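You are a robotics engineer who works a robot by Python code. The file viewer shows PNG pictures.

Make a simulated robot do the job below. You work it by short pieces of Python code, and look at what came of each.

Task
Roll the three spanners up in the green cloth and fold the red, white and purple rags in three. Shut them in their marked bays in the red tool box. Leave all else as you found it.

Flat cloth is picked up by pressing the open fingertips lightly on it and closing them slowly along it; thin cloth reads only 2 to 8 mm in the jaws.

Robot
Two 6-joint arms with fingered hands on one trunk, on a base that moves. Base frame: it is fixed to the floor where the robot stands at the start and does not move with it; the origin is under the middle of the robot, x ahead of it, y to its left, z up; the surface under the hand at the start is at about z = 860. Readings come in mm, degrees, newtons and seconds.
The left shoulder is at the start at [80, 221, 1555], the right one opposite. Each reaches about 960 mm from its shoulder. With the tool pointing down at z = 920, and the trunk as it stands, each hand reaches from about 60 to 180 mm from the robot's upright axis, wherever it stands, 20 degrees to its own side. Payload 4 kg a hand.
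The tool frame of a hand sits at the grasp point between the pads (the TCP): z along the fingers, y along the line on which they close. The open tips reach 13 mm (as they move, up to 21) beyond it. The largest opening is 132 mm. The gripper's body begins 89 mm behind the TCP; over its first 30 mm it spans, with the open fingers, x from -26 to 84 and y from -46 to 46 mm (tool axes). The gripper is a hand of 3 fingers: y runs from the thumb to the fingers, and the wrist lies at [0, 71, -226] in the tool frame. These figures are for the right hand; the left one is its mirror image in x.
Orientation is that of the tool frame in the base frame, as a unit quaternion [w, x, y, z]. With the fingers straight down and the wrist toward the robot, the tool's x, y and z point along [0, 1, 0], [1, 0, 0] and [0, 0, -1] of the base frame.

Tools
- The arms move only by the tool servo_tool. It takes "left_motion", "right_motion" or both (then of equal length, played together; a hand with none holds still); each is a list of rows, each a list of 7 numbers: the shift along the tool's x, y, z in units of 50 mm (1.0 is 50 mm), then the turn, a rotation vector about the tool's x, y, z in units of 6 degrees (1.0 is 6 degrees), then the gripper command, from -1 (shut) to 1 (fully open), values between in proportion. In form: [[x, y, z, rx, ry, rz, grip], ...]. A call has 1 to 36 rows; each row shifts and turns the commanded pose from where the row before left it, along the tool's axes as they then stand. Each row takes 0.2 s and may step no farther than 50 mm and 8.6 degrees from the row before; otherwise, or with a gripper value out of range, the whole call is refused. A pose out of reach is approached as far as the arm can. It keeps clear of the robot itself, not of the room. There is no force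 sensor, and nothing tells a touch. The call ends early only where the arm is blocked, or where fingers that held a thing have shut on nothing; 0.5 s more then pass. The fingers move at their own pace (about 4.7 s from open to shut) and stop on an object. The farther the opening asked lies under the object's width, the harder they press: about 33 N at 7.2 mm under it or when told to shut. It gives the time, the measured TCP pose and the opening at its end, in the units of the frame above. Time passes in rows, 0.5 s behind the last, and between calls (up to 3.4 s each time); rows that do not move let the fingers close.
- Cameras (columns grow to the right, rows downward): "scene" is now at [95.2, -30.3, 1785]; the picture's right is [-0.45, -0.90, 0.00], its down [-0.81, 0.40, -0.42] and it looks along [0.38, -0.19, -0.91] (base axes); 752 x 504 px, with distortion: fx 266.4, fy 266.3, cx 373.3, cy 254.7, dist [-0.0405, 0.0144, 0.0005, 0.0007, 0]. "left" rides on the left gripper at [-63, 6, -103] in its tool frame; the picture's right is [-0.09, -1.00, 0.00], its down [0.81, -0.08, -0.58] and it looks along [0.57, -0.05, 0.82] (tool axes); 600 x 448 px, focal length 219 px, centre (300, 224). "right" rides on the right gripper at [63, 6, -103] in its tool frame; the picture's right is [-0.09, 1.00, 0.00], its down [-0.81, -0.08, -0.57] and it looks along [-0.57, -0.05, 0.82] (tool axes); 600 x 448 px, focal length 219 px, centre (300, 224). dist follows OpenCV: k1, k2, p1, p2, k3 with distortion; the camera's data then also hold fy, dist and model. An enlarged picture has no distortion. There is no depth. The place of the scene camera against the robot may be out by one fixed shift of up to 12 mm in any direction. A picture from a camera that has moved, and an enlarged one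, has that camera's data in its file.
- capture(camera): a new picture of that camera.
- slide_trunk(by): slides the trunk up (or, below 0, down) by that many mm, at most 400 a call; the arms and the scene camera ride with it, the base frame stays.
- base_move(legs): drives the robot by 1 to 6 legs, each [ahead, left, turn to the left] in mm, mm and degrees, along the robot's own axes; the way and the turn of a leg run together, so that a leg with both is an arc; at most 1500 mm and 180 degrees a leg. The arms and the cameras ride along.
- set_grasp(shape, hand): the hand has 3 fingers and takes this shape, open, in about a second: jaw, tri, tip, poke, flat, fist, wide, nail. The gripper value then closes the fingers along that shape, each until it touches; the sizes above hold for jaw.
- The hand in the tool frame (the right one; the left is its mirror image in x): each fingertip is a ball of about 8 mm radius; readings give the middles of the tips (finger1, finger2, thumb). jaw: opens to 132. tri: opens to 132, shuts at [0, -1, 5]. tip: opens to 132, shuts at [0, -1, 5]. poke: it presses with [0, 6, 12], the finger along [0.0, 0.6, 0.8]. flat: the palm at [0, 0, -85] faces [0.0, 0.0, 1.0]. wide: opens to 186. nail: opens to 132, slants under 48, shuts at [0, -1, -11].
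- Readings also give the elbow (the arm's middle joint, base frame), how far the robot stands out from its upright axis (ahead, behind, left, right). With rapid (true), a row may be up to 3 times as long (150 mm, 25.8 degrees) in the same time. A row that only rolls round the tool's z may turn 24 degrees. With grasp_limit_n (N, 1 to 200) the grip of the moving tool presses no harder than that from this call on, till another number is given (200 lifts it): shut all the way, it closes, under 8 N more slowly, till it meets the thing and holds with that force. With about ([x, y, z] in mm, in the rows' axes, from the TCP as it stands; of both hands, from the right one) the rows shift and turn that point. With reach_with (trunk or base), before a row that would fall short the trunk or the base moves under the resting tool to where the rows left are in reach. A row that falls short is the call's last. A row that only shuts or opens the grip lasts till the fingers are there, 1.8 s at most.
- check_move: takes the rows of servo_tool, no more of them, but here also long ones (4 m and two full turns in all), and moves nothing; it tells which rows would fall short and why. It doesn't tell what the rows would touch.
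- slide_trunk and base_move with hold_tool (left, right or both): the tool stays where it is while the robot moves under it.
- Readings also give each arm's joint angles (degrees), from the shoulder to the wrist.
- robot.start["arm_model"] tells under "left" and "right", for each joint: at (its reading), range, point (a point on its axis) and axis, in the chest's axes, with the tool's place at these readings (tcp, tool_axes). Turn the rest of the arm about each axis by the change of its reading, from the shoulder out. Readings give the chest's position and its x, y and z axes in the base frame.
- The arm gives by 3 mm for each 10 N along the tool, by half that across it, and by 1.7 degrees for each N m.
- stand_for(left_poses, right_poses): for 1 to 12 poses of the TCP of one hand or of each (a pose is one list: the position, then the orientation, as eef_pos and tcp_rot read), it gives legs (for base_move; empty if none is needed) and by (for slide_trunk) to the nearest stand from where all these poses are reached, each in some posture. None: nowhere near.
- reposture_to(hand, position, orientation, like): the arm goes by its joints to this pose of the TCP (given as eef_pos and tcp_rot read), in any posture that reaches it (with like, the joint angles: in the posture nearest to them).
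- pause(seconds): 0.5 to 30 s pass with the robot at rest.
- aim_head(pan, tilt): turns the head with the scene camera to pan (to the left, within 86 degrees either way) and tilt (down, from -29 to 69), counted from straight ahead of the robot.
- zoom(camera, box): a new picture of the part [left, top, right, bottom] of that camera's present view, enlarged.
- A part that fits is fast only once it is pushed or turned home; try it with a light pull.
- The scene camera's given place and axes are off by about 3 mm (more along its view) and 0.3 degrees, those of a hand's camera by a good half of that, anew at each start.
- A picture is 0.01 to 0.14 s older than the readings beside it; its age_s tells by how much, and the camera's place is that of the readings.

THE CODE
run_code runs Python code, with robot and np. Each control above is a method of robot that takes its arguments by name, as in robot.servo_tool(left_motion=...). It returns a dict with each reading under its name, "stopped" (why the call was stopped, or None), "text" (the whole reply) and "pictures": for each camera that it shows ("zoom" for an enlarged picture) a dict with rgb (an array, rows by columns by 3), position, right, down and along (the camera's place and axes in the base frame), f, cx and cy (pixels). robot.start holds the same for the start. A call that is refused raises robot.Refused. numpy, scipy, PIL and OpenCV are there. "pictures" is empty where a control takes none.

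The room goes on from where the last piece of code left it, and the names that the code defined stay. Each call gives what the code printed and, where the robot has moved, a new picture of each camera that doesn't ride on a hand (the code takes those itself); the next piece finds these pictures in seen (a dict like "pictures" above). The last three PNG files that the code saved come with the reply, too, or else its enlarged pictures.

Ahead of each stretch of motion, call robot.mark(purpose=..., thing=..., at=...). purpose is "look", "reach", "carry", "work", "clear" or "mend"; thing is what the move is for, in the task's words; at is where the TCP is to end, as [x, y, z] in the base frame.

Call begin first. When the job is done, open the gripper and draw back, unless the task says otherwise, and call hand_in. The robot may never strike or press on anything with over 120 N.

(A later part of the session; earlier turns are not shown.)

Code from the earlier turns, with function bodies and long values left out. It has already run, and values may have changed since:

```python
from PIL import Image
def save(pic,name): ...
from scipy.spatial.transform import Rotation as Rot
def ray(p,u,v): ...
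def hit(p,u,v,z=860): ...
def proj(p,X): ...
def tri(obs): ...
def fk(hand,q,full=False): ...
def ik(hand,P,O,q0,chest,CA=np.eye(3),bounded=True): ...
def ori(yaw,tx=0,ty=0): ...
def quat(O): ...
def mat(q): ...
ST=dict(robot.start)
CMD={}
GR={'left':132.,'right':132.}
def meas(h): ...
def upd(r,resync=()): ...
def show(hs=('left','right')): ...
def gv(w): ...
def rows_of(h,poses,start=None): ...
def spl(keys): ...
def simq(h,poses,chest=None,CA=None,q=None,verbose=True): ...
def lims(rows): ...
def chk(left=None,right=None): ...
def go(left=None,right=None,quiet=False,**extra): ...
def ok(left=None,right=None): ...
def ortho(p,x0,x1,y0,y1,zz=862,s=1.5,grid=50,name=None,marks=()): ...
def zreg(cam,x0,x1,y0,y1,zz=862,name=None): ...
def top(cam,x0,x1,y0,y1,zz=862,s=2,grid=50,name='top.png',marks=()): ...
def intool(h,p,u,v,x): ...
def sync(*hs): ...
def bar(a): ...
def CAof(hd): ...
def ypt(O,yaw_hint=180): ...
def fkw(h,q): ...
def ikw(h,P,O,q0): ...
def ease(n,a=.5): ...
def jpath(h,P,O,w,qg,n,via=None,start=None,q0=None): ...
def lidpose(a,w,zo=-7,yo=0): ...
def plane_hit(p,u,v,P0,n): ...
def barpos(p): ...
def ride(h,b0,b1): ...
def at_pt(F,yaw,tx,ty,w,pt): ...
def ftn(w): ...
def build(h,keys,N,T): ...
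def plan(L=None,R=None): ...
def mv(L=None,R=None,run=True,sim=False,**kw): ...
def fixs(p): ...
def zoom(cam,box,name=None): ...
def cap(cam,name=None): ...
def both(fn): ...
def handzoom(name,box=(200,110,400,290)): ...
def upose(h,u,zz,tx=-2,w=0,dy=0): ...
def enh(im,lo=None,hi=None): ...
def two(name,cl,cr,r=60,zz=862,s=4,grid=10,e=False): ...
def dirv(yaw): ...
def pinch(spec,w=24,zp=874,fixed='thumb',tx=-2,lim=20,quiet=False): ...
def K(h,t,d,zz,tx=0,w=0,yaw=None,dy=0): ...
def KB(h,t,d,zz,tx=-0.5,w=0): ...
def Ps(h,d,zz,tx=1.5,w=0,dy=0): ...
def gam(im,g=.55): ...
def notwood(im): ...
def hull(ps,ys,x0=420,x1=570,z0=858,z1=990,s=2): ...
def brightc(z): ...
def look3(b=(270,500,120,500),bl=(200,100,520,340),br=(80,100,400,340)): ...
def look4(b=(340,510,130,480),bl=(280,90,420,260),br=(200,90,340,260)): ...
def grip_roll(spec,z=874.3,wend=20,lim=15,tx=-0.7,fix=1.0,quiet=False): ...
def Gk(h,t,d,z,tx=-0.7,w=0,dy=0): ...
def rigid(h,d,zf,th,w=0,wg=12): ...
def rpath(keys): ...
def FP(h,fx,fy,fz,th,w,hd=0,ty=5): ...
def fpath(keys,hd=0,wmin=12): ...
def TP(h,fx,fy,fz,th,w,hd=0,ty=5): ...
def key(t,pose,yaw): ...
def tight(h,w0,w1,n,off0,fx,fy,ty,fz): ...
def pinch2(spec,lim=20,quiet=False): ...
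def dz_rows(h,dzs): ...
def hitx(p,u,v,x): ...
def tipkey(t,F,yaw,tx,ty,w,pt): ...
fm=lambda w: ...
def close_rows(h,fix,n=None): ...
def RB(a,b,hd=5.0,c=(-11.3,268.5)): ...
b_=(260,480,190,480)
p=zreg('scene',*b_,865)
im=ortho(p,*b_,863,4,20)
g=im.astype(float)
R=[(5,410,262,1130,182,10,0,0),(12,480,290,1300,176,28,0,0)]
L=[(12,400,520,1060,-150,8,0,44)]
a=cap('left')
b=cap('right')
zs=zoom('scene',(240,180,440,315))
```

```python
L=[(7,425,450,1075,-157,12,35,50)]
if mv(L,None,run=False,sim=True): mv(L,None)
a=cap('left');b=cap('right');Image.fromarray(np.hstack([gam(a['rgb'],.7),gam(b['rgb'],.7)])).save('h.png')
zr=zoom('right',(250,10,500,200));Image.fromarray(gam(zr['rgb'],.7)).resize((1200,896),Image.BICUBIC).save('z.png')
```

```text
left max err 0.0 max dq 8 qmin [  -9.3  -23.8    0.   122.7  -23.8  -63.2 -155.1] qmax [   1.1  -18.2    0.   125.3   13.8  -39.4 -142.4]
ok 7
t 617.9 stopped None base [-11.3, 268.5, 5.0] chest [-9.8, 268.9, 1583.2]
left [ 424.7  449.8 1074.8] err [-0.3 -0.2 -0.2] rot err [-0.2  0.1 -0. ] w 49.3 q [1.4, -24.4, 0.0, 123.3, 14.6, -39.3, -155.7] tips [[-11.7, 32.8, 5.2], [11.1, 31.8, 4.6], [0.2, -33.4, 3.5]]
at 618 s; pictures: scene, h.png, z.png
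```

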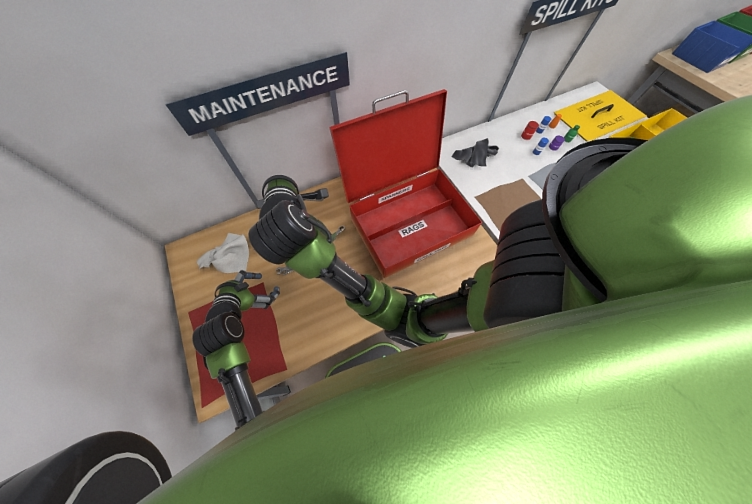

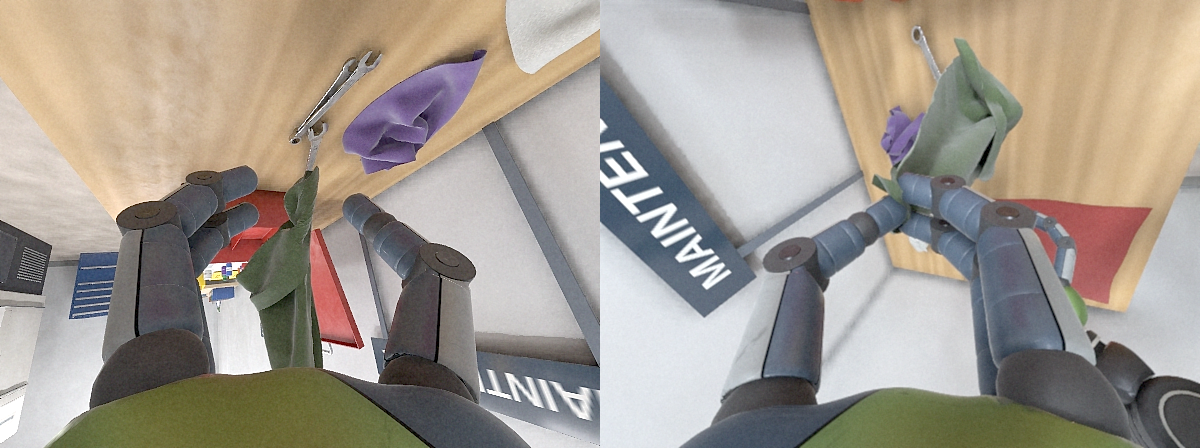

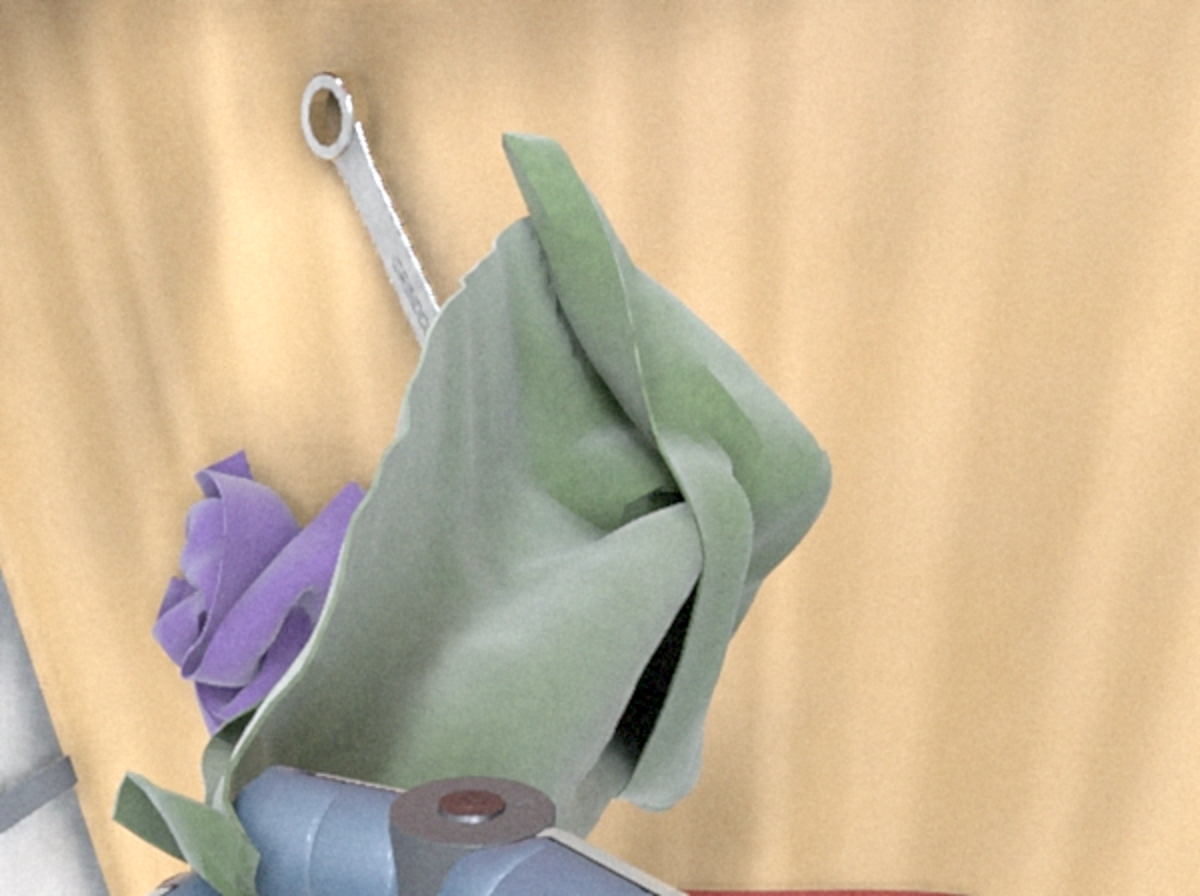

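```python
zl=zoom('left',(150,155,440,372));zl2=zoom('left',(215,235,345,332));zl3=zoom('left',(240,160,360,250))
Image.fromarray(gam(zl['rgb'],.6)[::-1,::-1]).resize((1200,896),Image.BICUBIC).save('a.png')
Image.fromarray(np.hstack([gam(zl2['rgb'],.6)[::-1,::-1],gam(zl3['rgb'],.6)[::-1,::-1]])).save('b.png')
zr=zoom('right',(250,10,500,200));Image.fromarray(gam(zr['rgb'],.7)).resize((1200,896),Image.BICUBIC).save('z.png')
```

```text
at 618 s; pictures: a.png, b.png, z.png
```

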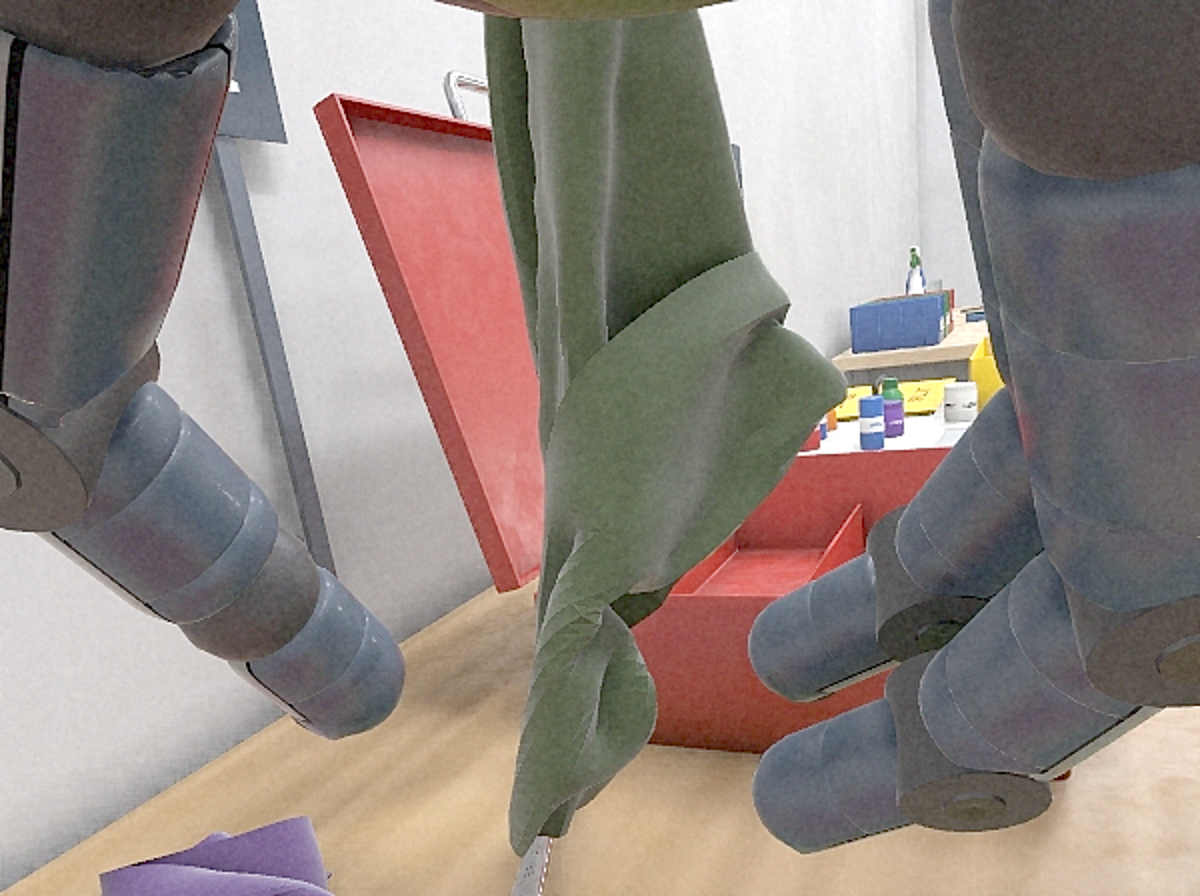

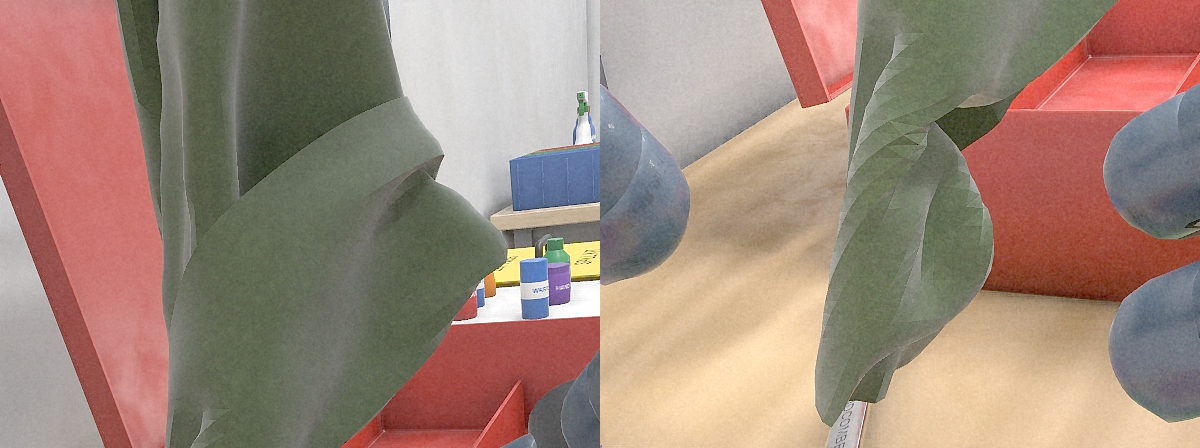

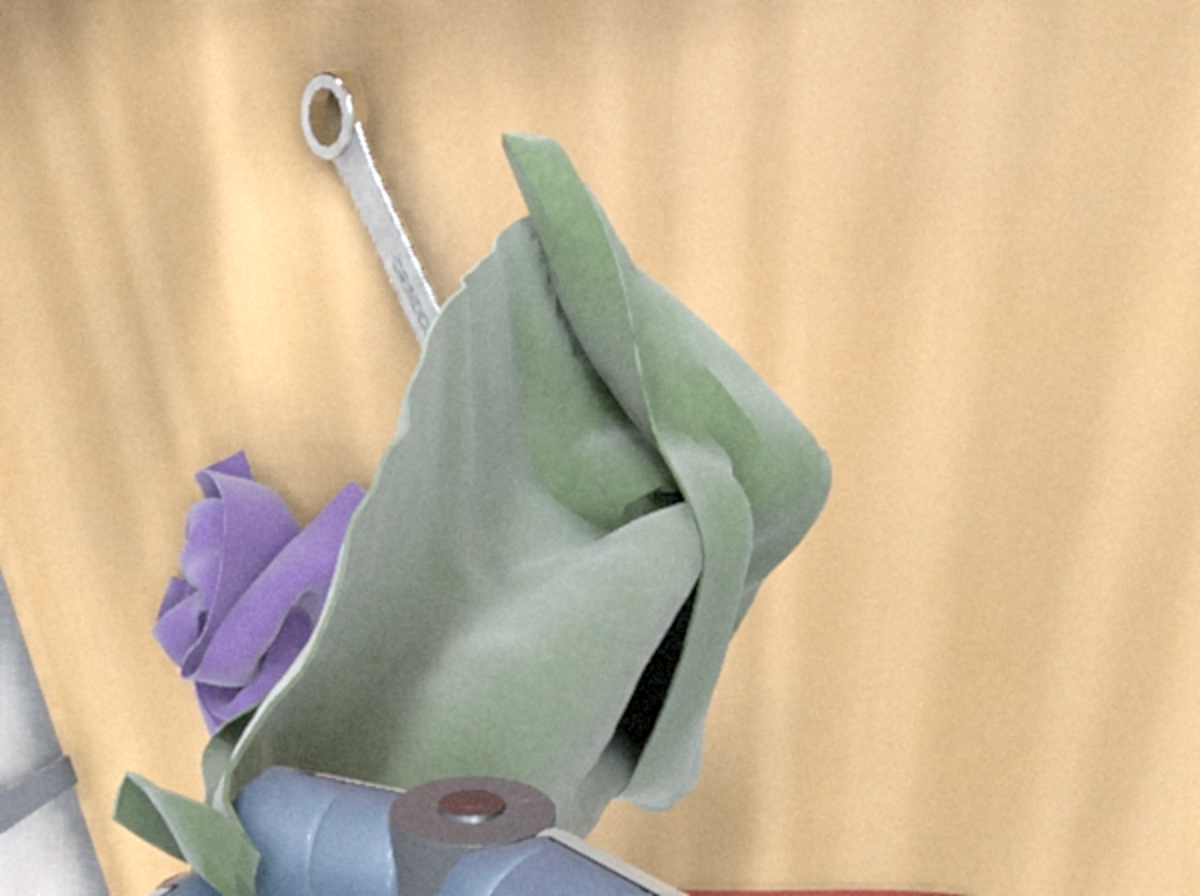

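```python
def hity(p,u,v,y):
    d=ray(p,u,v);o=np.array(p['position']);return o+d*(y-o[1])/d[1]
print(zl['position'],zr['position'])
for nm,(u,v) in dict(top=(600,20),cuff_end=(790,305),knob=(845,380),dark=(660,610),crumple=(570,600),low=(520,855),low2=(565,835),edge=(540,450)).items():
    print(nm,[hity(zl,599.5-u/2,447.5-v/2,y) for y in(250,290,320)])
for nm,a,b in(('cuff end',(790,305),(505,135)),('knob',(845,380),(830,470)),('cuffend2',(790,305),(555,140)),('cuff top',(755,252),(690,500)),('cuff top',(755,252),(660,450))):
    print(nm,tri([(zl,599.5-a[0]/2,447.5-a[1]/2),(zr,b[0]/2,b[1]/2)]))
```

```text
[ 362.   541.6 1119.6] [ 422.3  230.9 1387.6]
top [array([ 515.5,  250. , 1203.6]), array([ 494.4,  290. , 1192.1]), array([ 478.6,  320. , 1183.4])]
cuff_end [array([ 460.1,  250. , 1111.1]), array([ 446.6,  290. , 1112.2]), array([ 436.5,  320. , 1113.1])]
knob [array([ 443.9,  250. , 1086.6]), array([ 432.7,  290. , 1091.1]), array([ 424.3,  320. , 1094.5])]
dark [array([ 518.6,  250. , 1005.6]), array([ 497.1,  290. , 1021.3]), array([ 481.,  320., 1033.])]
crumple [array([ 559.3,  250. , 1007.8]), array([ 532.3,  290. , 1023.1]), array([ 512. ,  320. , 1034.6])]
low [array([610.3, 250. , 874.3]), array([576.3, 290. , 907.9]), array([550.7, 320. , 933.2])]
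low2 [array([581.5, 250. , 891.6]), array([551.4, 290. , 922.9]), array([528.8, 320. , 946.3])]
edge [array([ 562.9,  250. , 1069.5]), array([ 535.3,  290. , 1076.4]), array([ 514.6,  320. , 1081.5])]
cuff end (array([ 489.5,  201.2, 1112.6]), [12.68283234284679, 12.682832342846922])
knob (array([ 434.9,  277.7, 1089.7]), [1.182349446730626, 1.182349446730679])
cuffend2 (array([ 483.8,  205. , 1111.4]), [8.349775621390314, 8.349775621390231])
cuff top (array([ 459.6,  275.5, 1127.3]), [1.171504518883666, 1.1715045188837698])
cuff top (array([ 465. ,  264.6, 1127.9]), [0.14904926136746352, 0.1490492613676976])
at 618 s; pictures: none, as the robot has not moved
```

```python
robot.mark(purpose='mend',thing='green cloth, second corner turned to the left hand',at=[480,290,1300])
P,O=CMD['right']
def smooth(n): 
    t=np.arange(1,n+1)/n;return t*t*(3-2*t)
PR=[(P,O@Rot.from_rotvec([0,0,np.radians(115*s)]).as_matrix(),0) for s in smooth(10)]
simq('right',PR,verbose=False);print(lims(rows_of('right',PR)))
go(None,PR)
a=cap('left');b=cap('right');Image.fromarray(np.hstack([gam(a['rgb'],.7),gam(b['rgb'],.7)])).save('h.png')
```

```text
right max err 116.1 max dq 15 qmin [ -44.7    5.3    0.   122.7  -70.7 -114.  -148.5] qmax [-38.3  17.8   0.  132.7 -48.4 -87.7 -48.4]
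(np.float64(0.0), np.float64(17.02))
t 620.0 stopped None base [-11.3, 268.5, 5.0] chest [-10.0, 268.9, 1583.3]
right [ 480.7  290.6 1299.2] err [ 0.7  0.6 -0.8] rot err [-27.    1.8  50.4] w 5.7 q [-44.9, 18.2, 0.0, 122.7, -71.6, -115.4, -108.1] tips [[11.9, 7.0, 3.6], [-11.8, 5.7, 2.3], [0.4, -4.5, -0.4]]
at 620 s; pictures: scene, h.png
```

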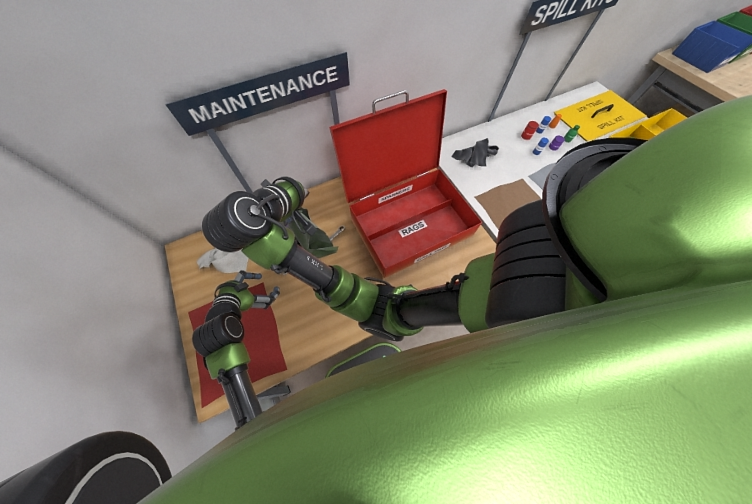

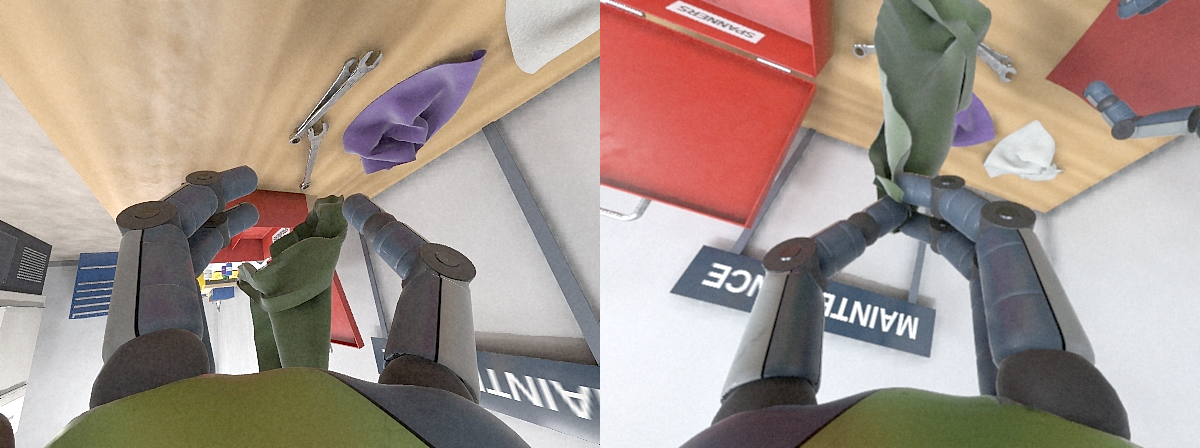

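```python
zl=zoom('left',(150,155,440,372))
Image.fromarray(gam(zl['rgb'],.6)[::-1,::-1]).resize((1200,896),Image.BICUBIC).save('a.png')
a=cap('left');b=cap('right');Image.fromarray(np.hstack([gam(a['rgb'],.7),gam(b['rgb'],.7)])).save('h.png')
```

```text
at 622 s; pictures: a.png, h.png
```

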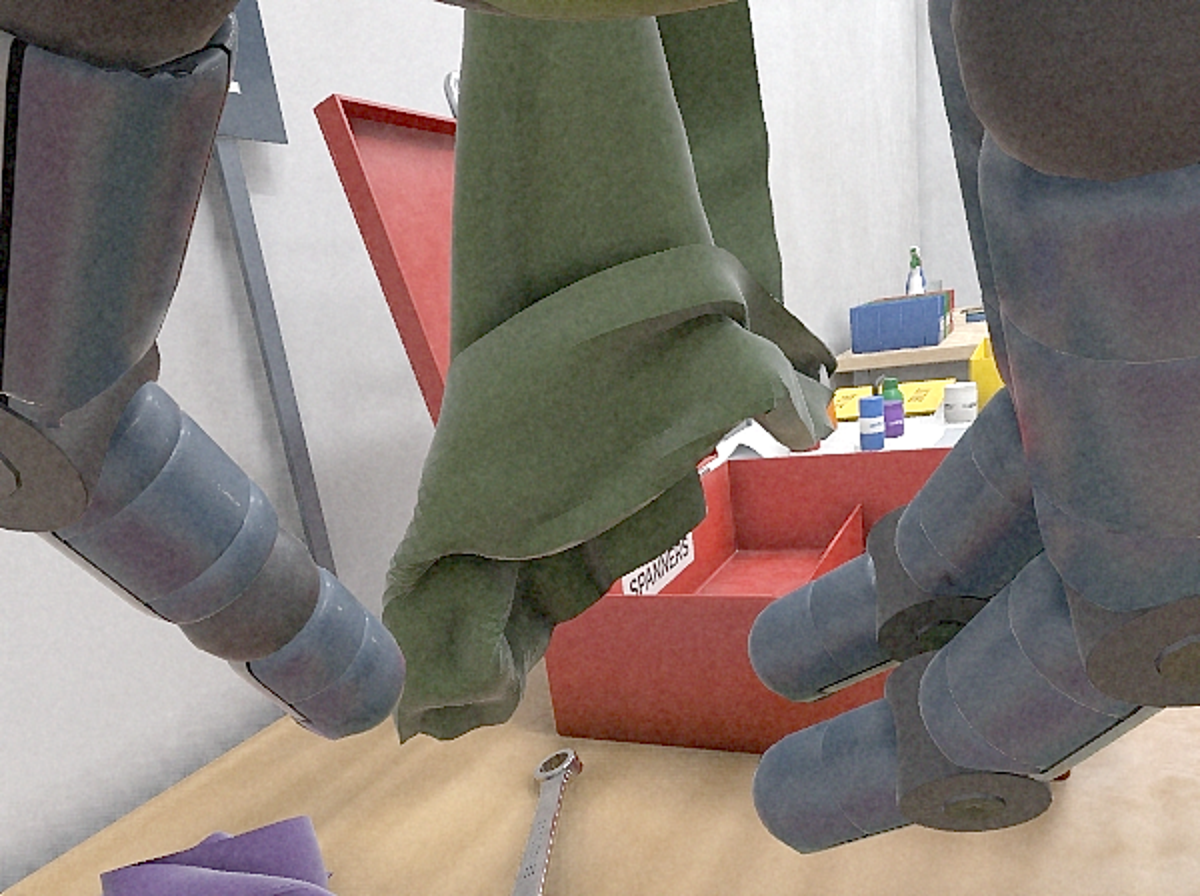

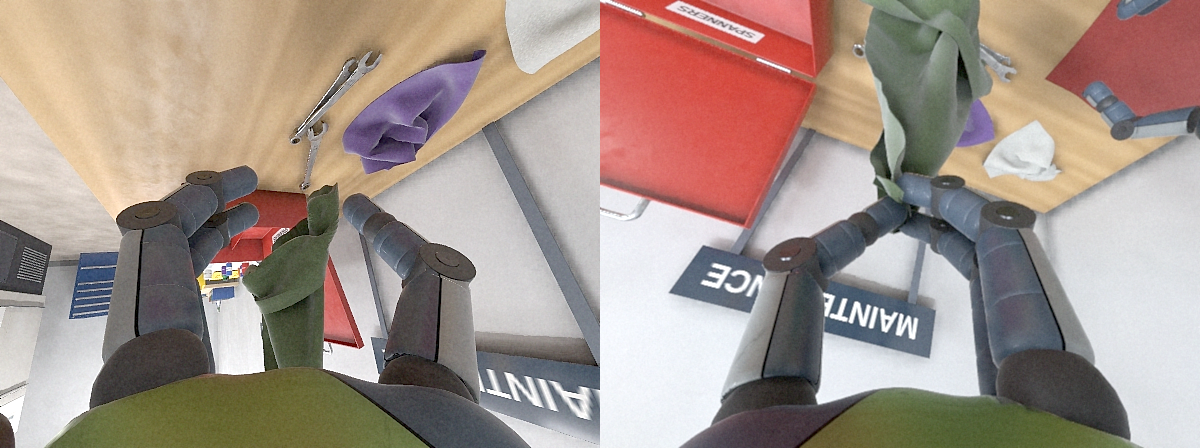

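```python
print(ST['text'][-900:])
sync('right')
zl=zoom('left',(215,190,355,295));Image.fromarray(gam(zl['rgb'],.5)[::-1,::-1]).resize((1200,896),Image.BICUBIC).save('a.png')
zs=zoom('scene',(285,205,360,265));Image.fromarray(gam(zs['rgb'],.6)).save('z.png')
zr=zoom('right',(230,0,430,150));Image.fromarray(gam(zr['rgb'],.6)).resize((1200,896),Image.BICUBIC).save('b.png')
```

```text
left_joint angles: [1.5, -24.5, 0.0, 123.5, 14.6, -39.4, -155.7]
left_elbow: [-71.0, 481.0, 1226.0]
right_eef_pos: [480.7, 290.6, 1299.2]
right_tcp_rot: [0.231, -0.236, 0.941, -0.077]
right_grip_width: 5.7
right_shape: jaw
right_fingertips: [[11.9, 7.0, 3.6], [-11.8, 5.7, 2.3], [0.4, -4.5, -0.4]]
right_joint angles: [-44.9, 18.2, 0.0, 122.7, -71.6, -115.4, -108.1]
right_elbow: [186.0, 172.0, 1239.0]
right hand out of reach, approached as far as the arm can: row 6 (row 6: joint 5 at its end (1 is at the shoulder); short by 1.0 mm and 17.0 degrees)
right joints allow a turn about the tool's z of: [0.0, -80.0]
trunk travel left (down, up): [-836.0, 4.0]
robot x, y, heading: [-11.3, 268.5, 5.0]
stands out: [510.0, 290.0, 300.0, 320.0]
chest position: [-10.0, 268.9, 1583.3]
chest axes: [[0.9962, 0.0869, -0.0011], [-0.0869, 0.9962, -0.0005], [0.001, 0.0006, 1.0]]
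head pan, tilt: [-26.5, 64.9]
at 622 s; pictures: a.png, z.png, b.png
```

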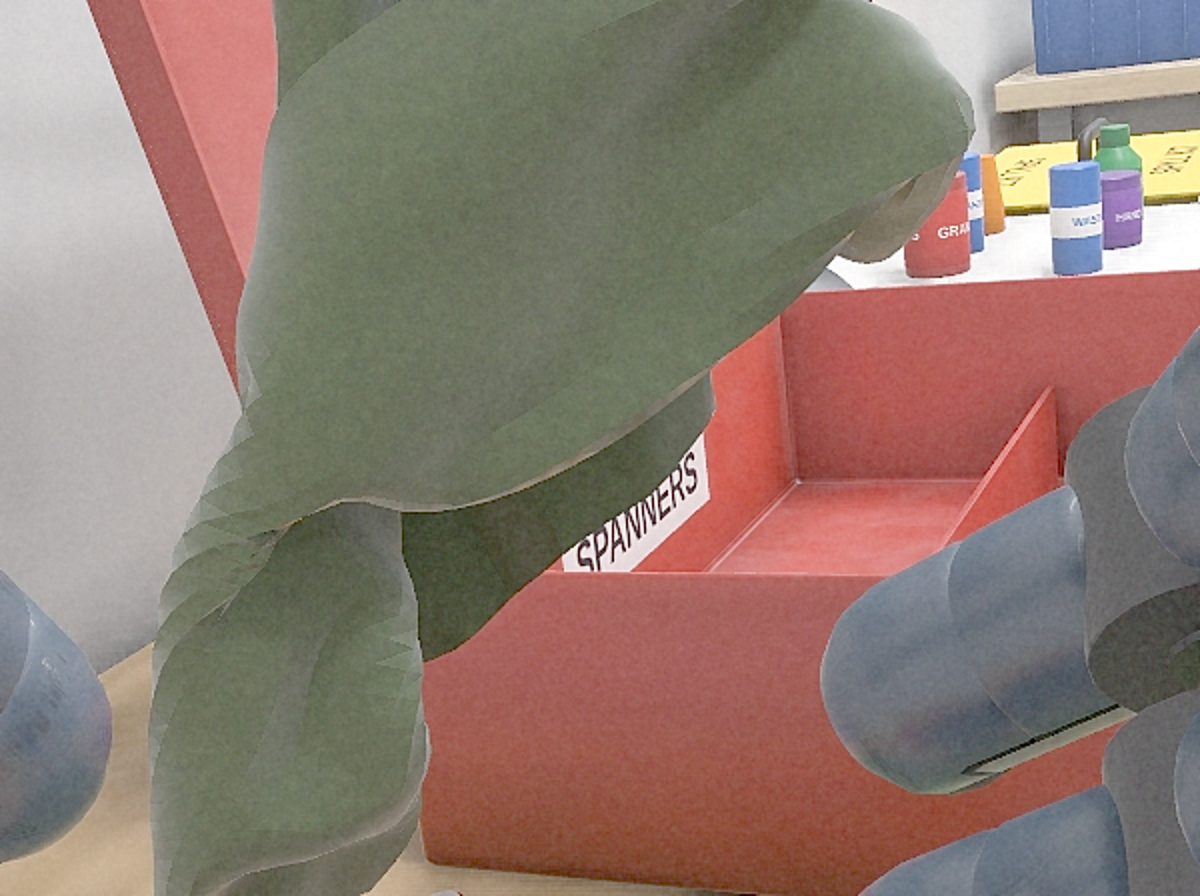

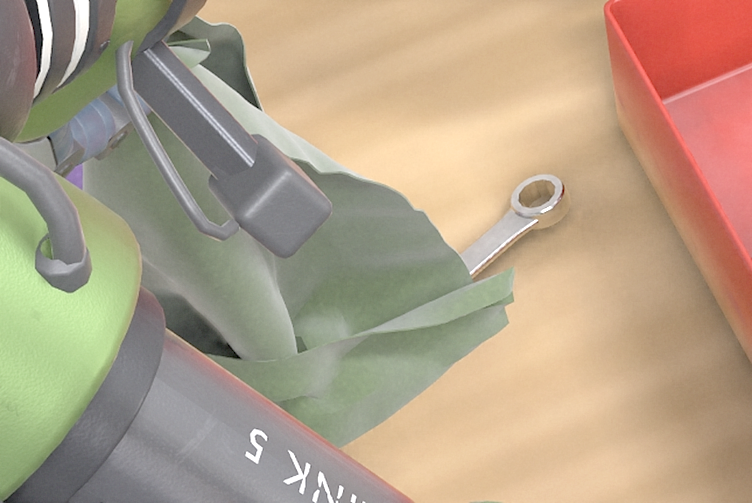

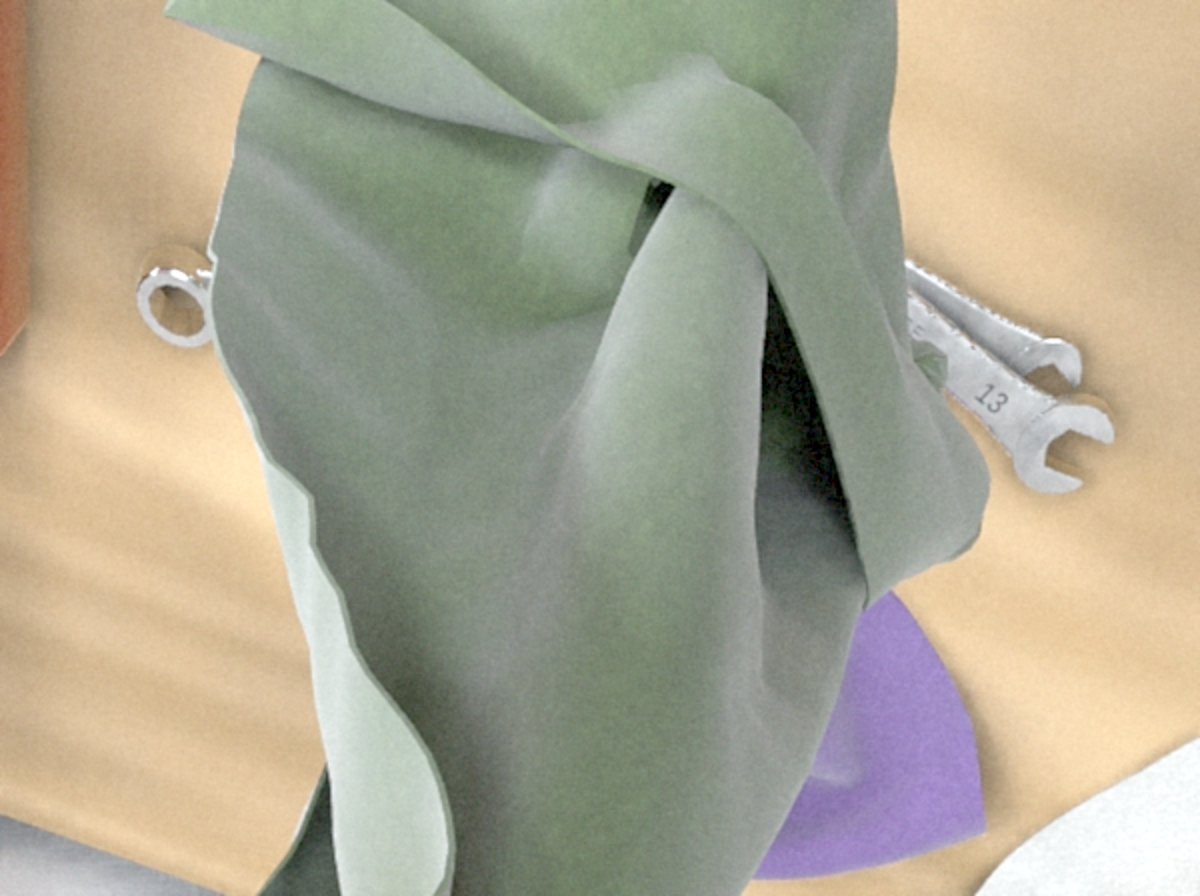

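```python
print(robot.check_move(right_motion=[[0,0,0,0,0,0,-1]])['text'])
P,O=CMD['right'];print(ypt(O,120),O)
for d in([0,0,0],[70,0,0],[90,-10,10]): simq('right',[(P+d,O,0)])
for p_,o_ in(((430,350,1020),(-125,0,75)),((450,310,1020),(-105,0,80)),((470,290,1020),(-90,0,85)),((540,270,1030),(-90,0,85)),((470,290,1020),(-180,80,0))):
    ps=plan([(10,*p_,*o_,40)],None)['left'];print(p_,o_);print(simq('left',ps,verbose=False))
```

```text
every row is in reach
right fingertips at the last pose, as now bent (base frame): [[470.0, 290.0, 1289.0], [489.0, 301.0, 1300.0], [482.0, 287.0, 1300.0]]
[118.2  15.1 -23.8] [[-0.8 -0.4  0.5]
 [-0.5  0.9 -0. ]
 [-0.4 -0.3 -0.9]]
1 [ 480.7  290.6 1299.2] [ -44.4   17.9    0.   122.3  -70.9 -114.  -107.6] e4 dq1
1 [ 550.7  290.6 1299.2] [ -37.6   24.1    0.   112.5  -65.2 -109.5 -105.8] e0 dq10
1 [ 570.7  280.6 1309.2] [ -34.9   26.1    0.   111.2  -63.7 -108.2 -107.3] e0 dq11
(430, 350, 1020) (-125, 0, 75)
left max err 0.0 max dq 33 qmin [ -30.5  -28.     0.    95.8 -100.1  -35.8 -149.4] qmax [ -0.1 -24.6   0.  121.2  12.9 -14.    9. ]
[ -30.5  -25.5    0.    95.8 -100.1  -31.4    9. ]
(450, 310, 1020) (-105, 0, 80)
left max err 0.0 max dq 26 qmin [ -54.   -27.1    0.    83.5  -87.8  -72.8 -142.6] qmax [ -2.2 -13.2   0.  121.2   7.3 -26.   11.7]
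[-54.  -13.2   0.   83.5 -87.8 -72.8  11.7]
(470, 290, 1020) (-90, 0, 85)
left max err 0.0 max dq 29 qmin [ -59.2  -26.4    0.    66.2  -84.7  -92.5 -137.8] qmax [ -3.5   0.5   0.  121.    3.5 -29.   20.2]
[-59.2   0.5   0.   66.2 -84.7 -92.5  20.2]
(540, 270, 1030) (-90, 0, 85)
left max err 0.0 max dq 27 qmin [ -52.8  -23.9    0.    56.4  -87.3  -86.5 -136.8] qmax [ -4.1   9.9   0.  120.5   2.6 -30.7  20.1]
[-52.8   9.9   0.   56.4 -87.3 -86.5  20.1]
(470, 290, 1020) (-180, 80, 0)
left max err 0.0 max dq 29 qmin [ -52.4  -26.2    0.    60.8 -139.1  -77.2 -143.9] qmax [ -7.   -3.8   0.  121.7  -1.7 -25.1 -39.3]
[ -52.4   -3.8    0.    60.8 -139.1  -77.2  -39.3]
at 622 s; pictures: scene
```

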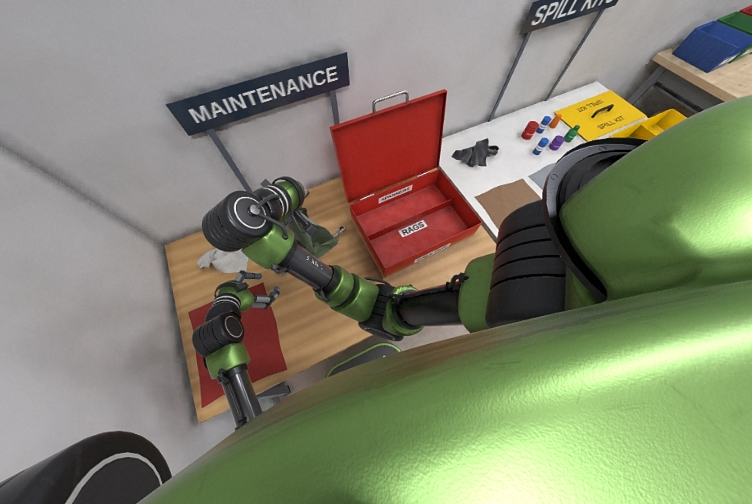

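```python
robot.mark(purpose='reach',thing='green cloth, second corner',at=[455,325,1040])
P,O=CMD['right']
PR=[(P+np.array([88,30,28])*s,O,0) for s in smooth(14)]
PL=plan([(14,455,325,1040,-107,0,80,44)],None)['left']
simq('left',PL,verbose=False);simq('right',PR,verbose=False)
if ok(PL,PR): go(PL,PR)
```

```text
left max err 0.0 max dq 18 qmin [ -49.6  -27.1    0.    89.8  -88.6  -66.9 -147.2] qmax [ -0.9 -16.5   0.  121.8  10.1 -25.3   8.3]
right max err 3.6 max dq 2 qmin [ -44.3   18.1    0.   106.6  -70.8 -114.  -107.8] qmax [ -38.7   30.8    0.   122.1  -66.2 -110.5 -106.3]
t 625.6 stopped None base [-11.3, 268.5, 5.0] chest [-9.1, 269.4, 1583.2]
left [ 453.9  325.9 1040. ] err [-1.1  0.9  0. ] rot err [-0.2  0.   0.3] w 44.3 q [-50.6, -17.1, 0.0, 90.5, -88.2, -68.1, 8.5] tips [[-12.7, 30.5, 5.5], [12.8, 30.7, 5.4], [0.1, -30.8, 4.3]]
right [ 569.2  321.3 1327.2] err [0.5 0.7 0. ] rot err [ 0.2 -0.3  0.1] w 5.7 q [-39.3, 30.4, 0.0, 107.7, -66.7, -110.7, -106.4] tips [[11.9, 7.0, 3.6], [-11.8, 5.7, 2.3], [0.4, -4.5, -0.4]]
at 626 s; pictures: scene
```

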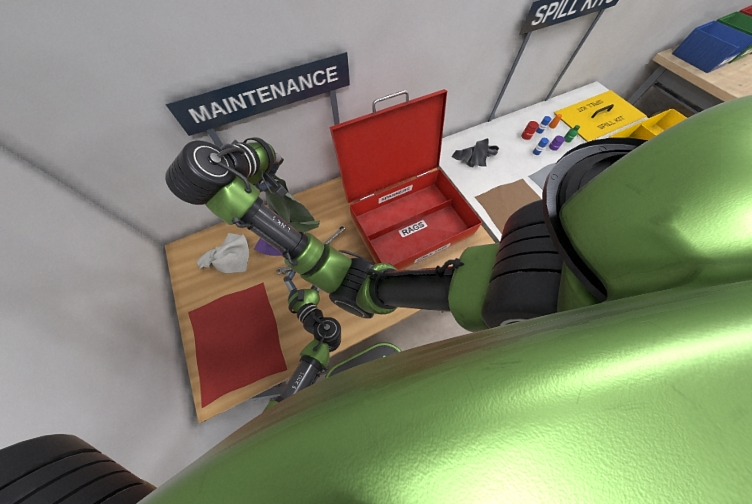

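```python
a=cap('left');Image.fromarray(gam(a['rgb'],.6)[::-1,::-1]).resize((1200,896),Image.BICUBIC).save('a.png')
zs=zoom('scene',(250,180,370,270));Image.fromarray(gam(zs['rgb'],.6)).save('z.png')
```

```text
at 627 s; pictures: a.png, z.png
```

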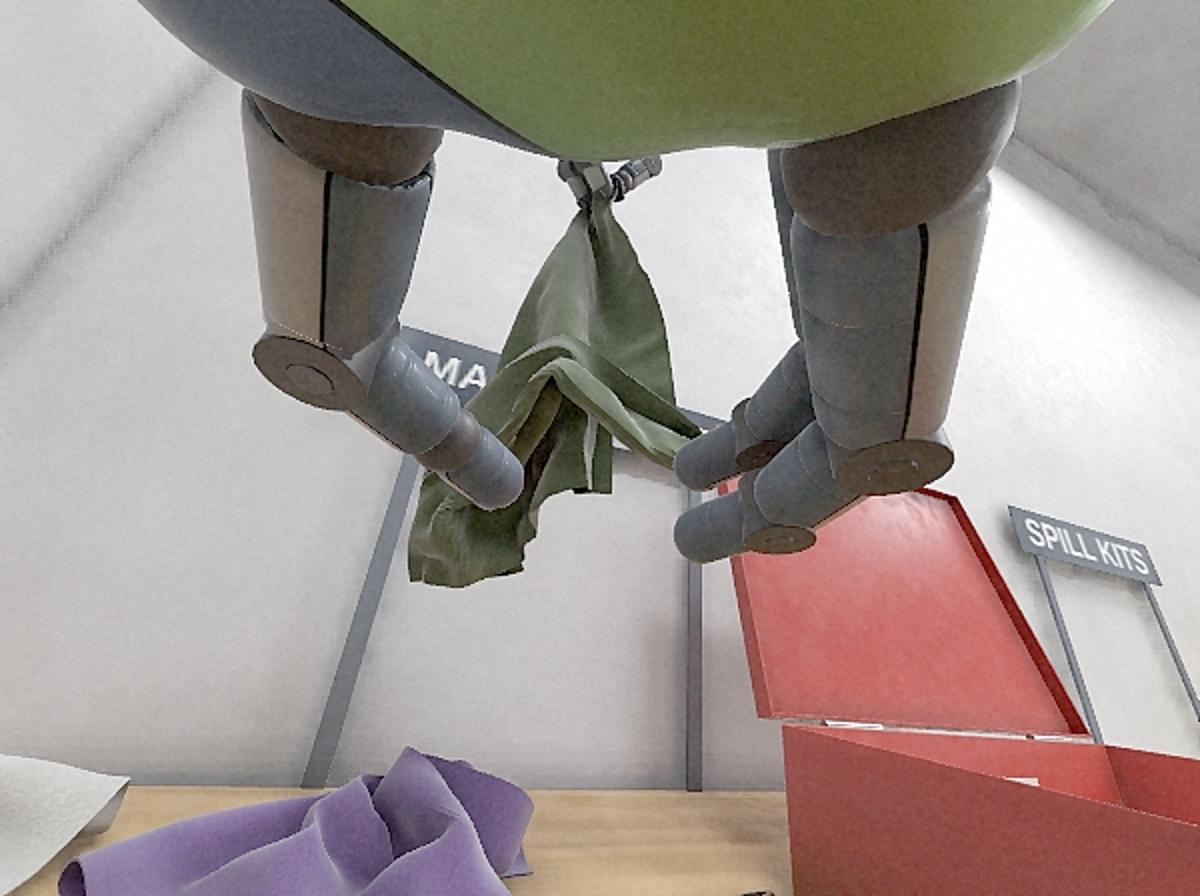

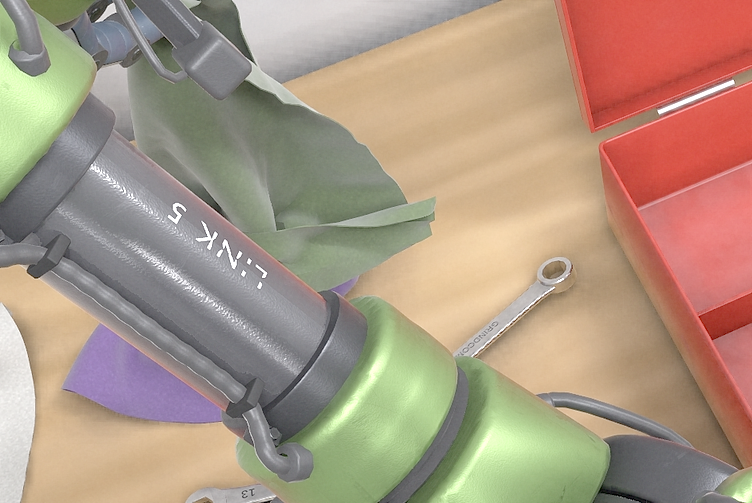

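```python
z2=zoom('left',(240,140,420,275));Image.fromarray(gam(z2['rgb'],.5)[::-1,::-1]).resize((1200,896),Image.BICUBIC).save('a.png')
zl_s=dict(zl);zl_s['position']=np.array(zl['position'])+[88.5,30.7,28]
rot=lambda u,v:(599.5-u/2,447.5-v/2)
print(tri([(zl_s,*rot(715,410)),(a,*rot(612,493))]))
print(tri([(zl_s,*rot(715,410)),(a,*rot(588,491))]))
print(tri([(zl_s,*rot(970,130)),(a,*rot(555,365))]))
```

```text
(array([ 582.1,  287.7, 1076.9]), [4.35196188607043, 4.351961886070455])
(array([ 577.8,  301.3, 1077.2]), [0.8579752713400813, 0.8579752713403049])
(array([ 524.1,  335.7, 1120.7]), [0.9274091832409568, 0.9274091832411493])
at 627 s; pictures: a.png
```

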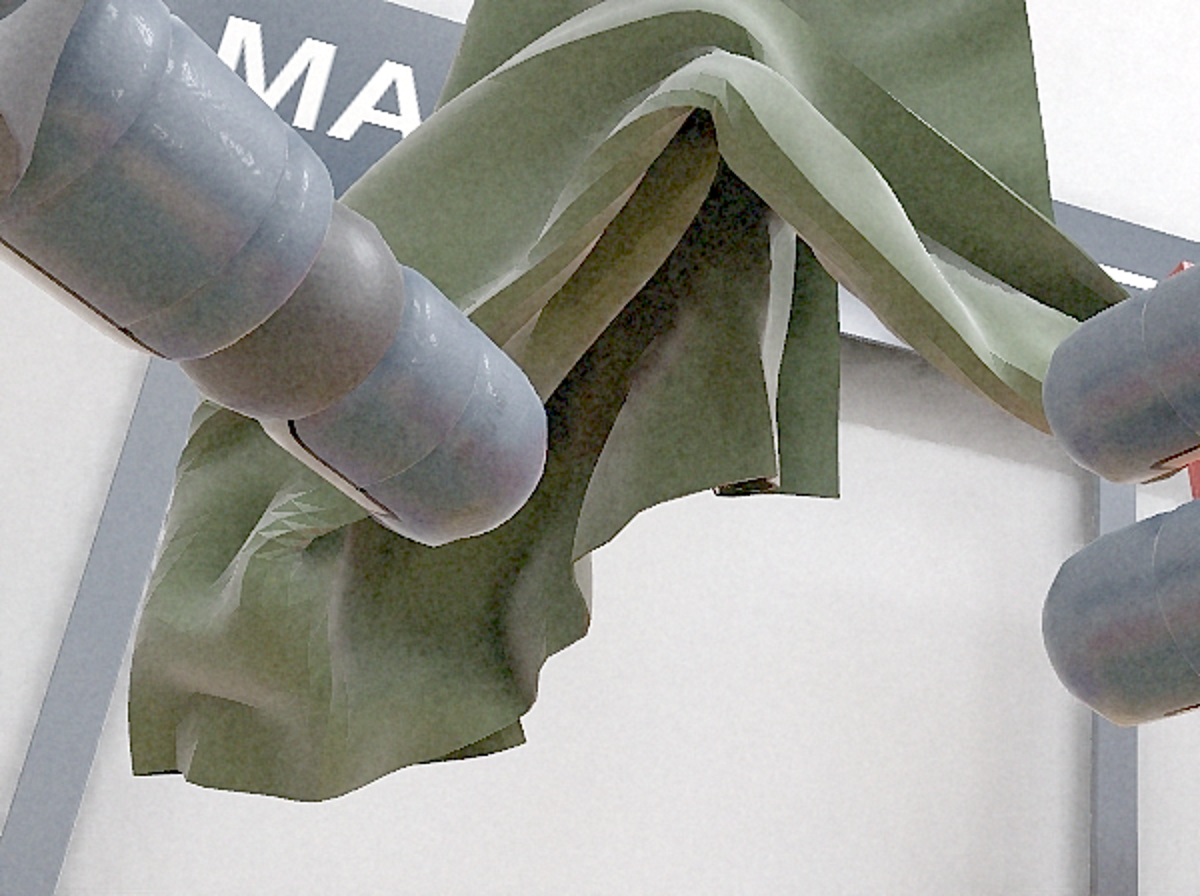

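```python
robot.mark(purpose='reach',thing='green cloth, second corner',at=[590,291,1090])
PL=plan([(6,525,295,1058,-97,0,102,44)],None)['left']
simq('left',PL,verbose=False)
if ok(PL): go(PL)
z3=zoom('left',(210,130,410,280));Image.fromarray(gam(z3['rgb'],.5)[::-1,::-1]).resize((1200,896),Image.BICUBIC).save('a.png')
```

```text
left max err 0.0 max dq 8 qmin [ -50.1  -13.7    0.    55.  -104.   -84.2   13.4] qmax [-49.3   5.2   0.   85.5 -91.5 -69.4  39.1]
t 629.1 stopped None base [-11.2, 268.5, 5.0] chest [-8.0, 268.4, 1583.2]
left [ 524.5  295.3 1058.2] err [-0.5  0.3  0.2] rot err [-0.1 -0.   0.1] w 44.3 q [-49.8, 4.4, 0.0, 56.3, -103.7, -84.8, 38.8] tips [[-12.7, 30.5, 5.5], [12.8, 30.7, 5.4], [0.1, -30.8, 4.3]]
at 629 s; pictures: scene, a.png
```

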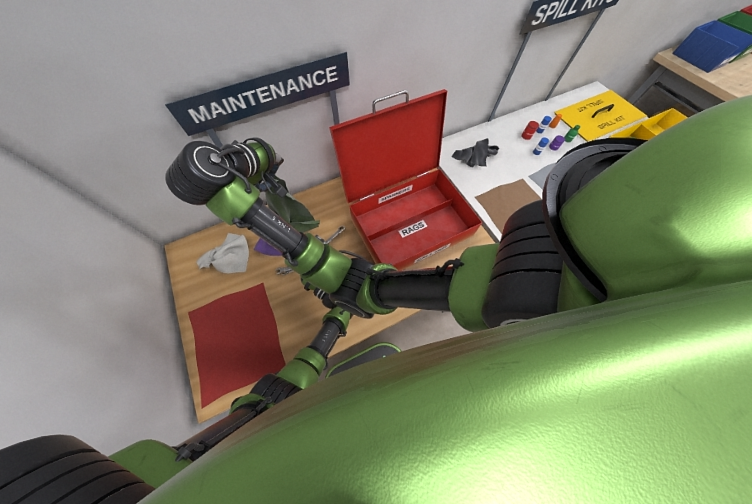

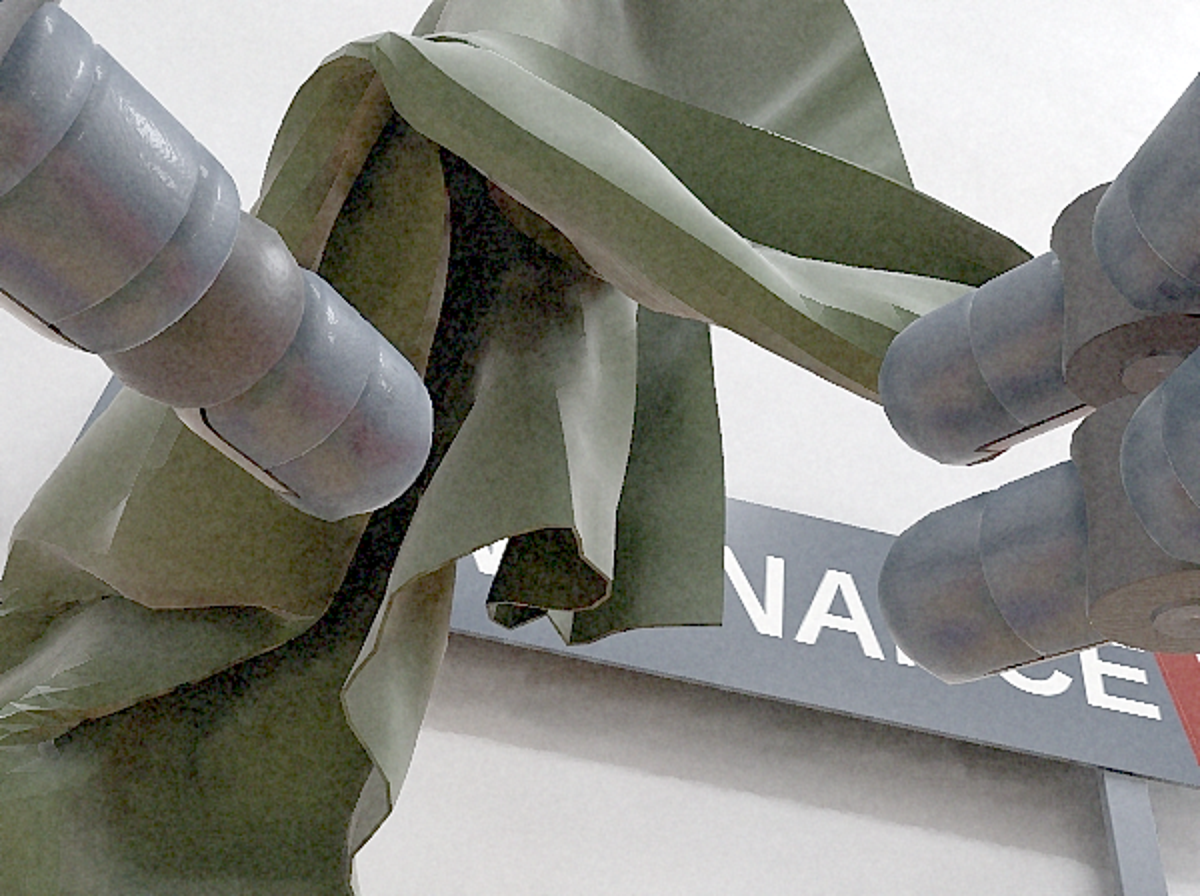

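```python
for nm,u,v in(('tip',(838,497),(722,625)),('front',(775,477),(578,528)),('front2',(780,488),(610,590)),('inner',(715,492),(490,605)),('edge up',(838,300),(712,330)),('flapin',(775,495),(570,643)),('leftbend',(575,562),(345,697))):
    print(nm,tri([(z2,*rot(*u)),(z3,*rot(*v))]))
z4=zoom('left',(210,130,410,280));Image.fromarray(gam(z4['rgb'],.5)[::-1,::-1]).resize((1200,896),Image.BICUBIC).save('a.png')
```

```text
tip (array([ 596.6,  280. , 1085.6]), [1.9882716367838456, 1.9882716367839053])
front (array([ 565.2,  301.2, 1075.2]), [0.41390504030811665, 0.41390504030848446])
front2 (array([ 583.5,  295.8, 1080. ]), [0.5092997053520266, 0.5092997053518722])
inner (array([ 581.7,  309.4, 1075.1]), [1.6318070213487839, 1.6318070213486542])
edge up (array([ 562.8,  290.6, 1109.7]), [3.893513480616586, 3.893513480616616])
flapin (array([ 592.4,  297.4, 1079.4]), [2.9009185967468767, 2.9009185967469078])
leftbend (array([ 594.2,  328.1, 1064. ]), [0.9273930947548646, 0.9273930947549337])
at 629 s; pictures: a.png
```

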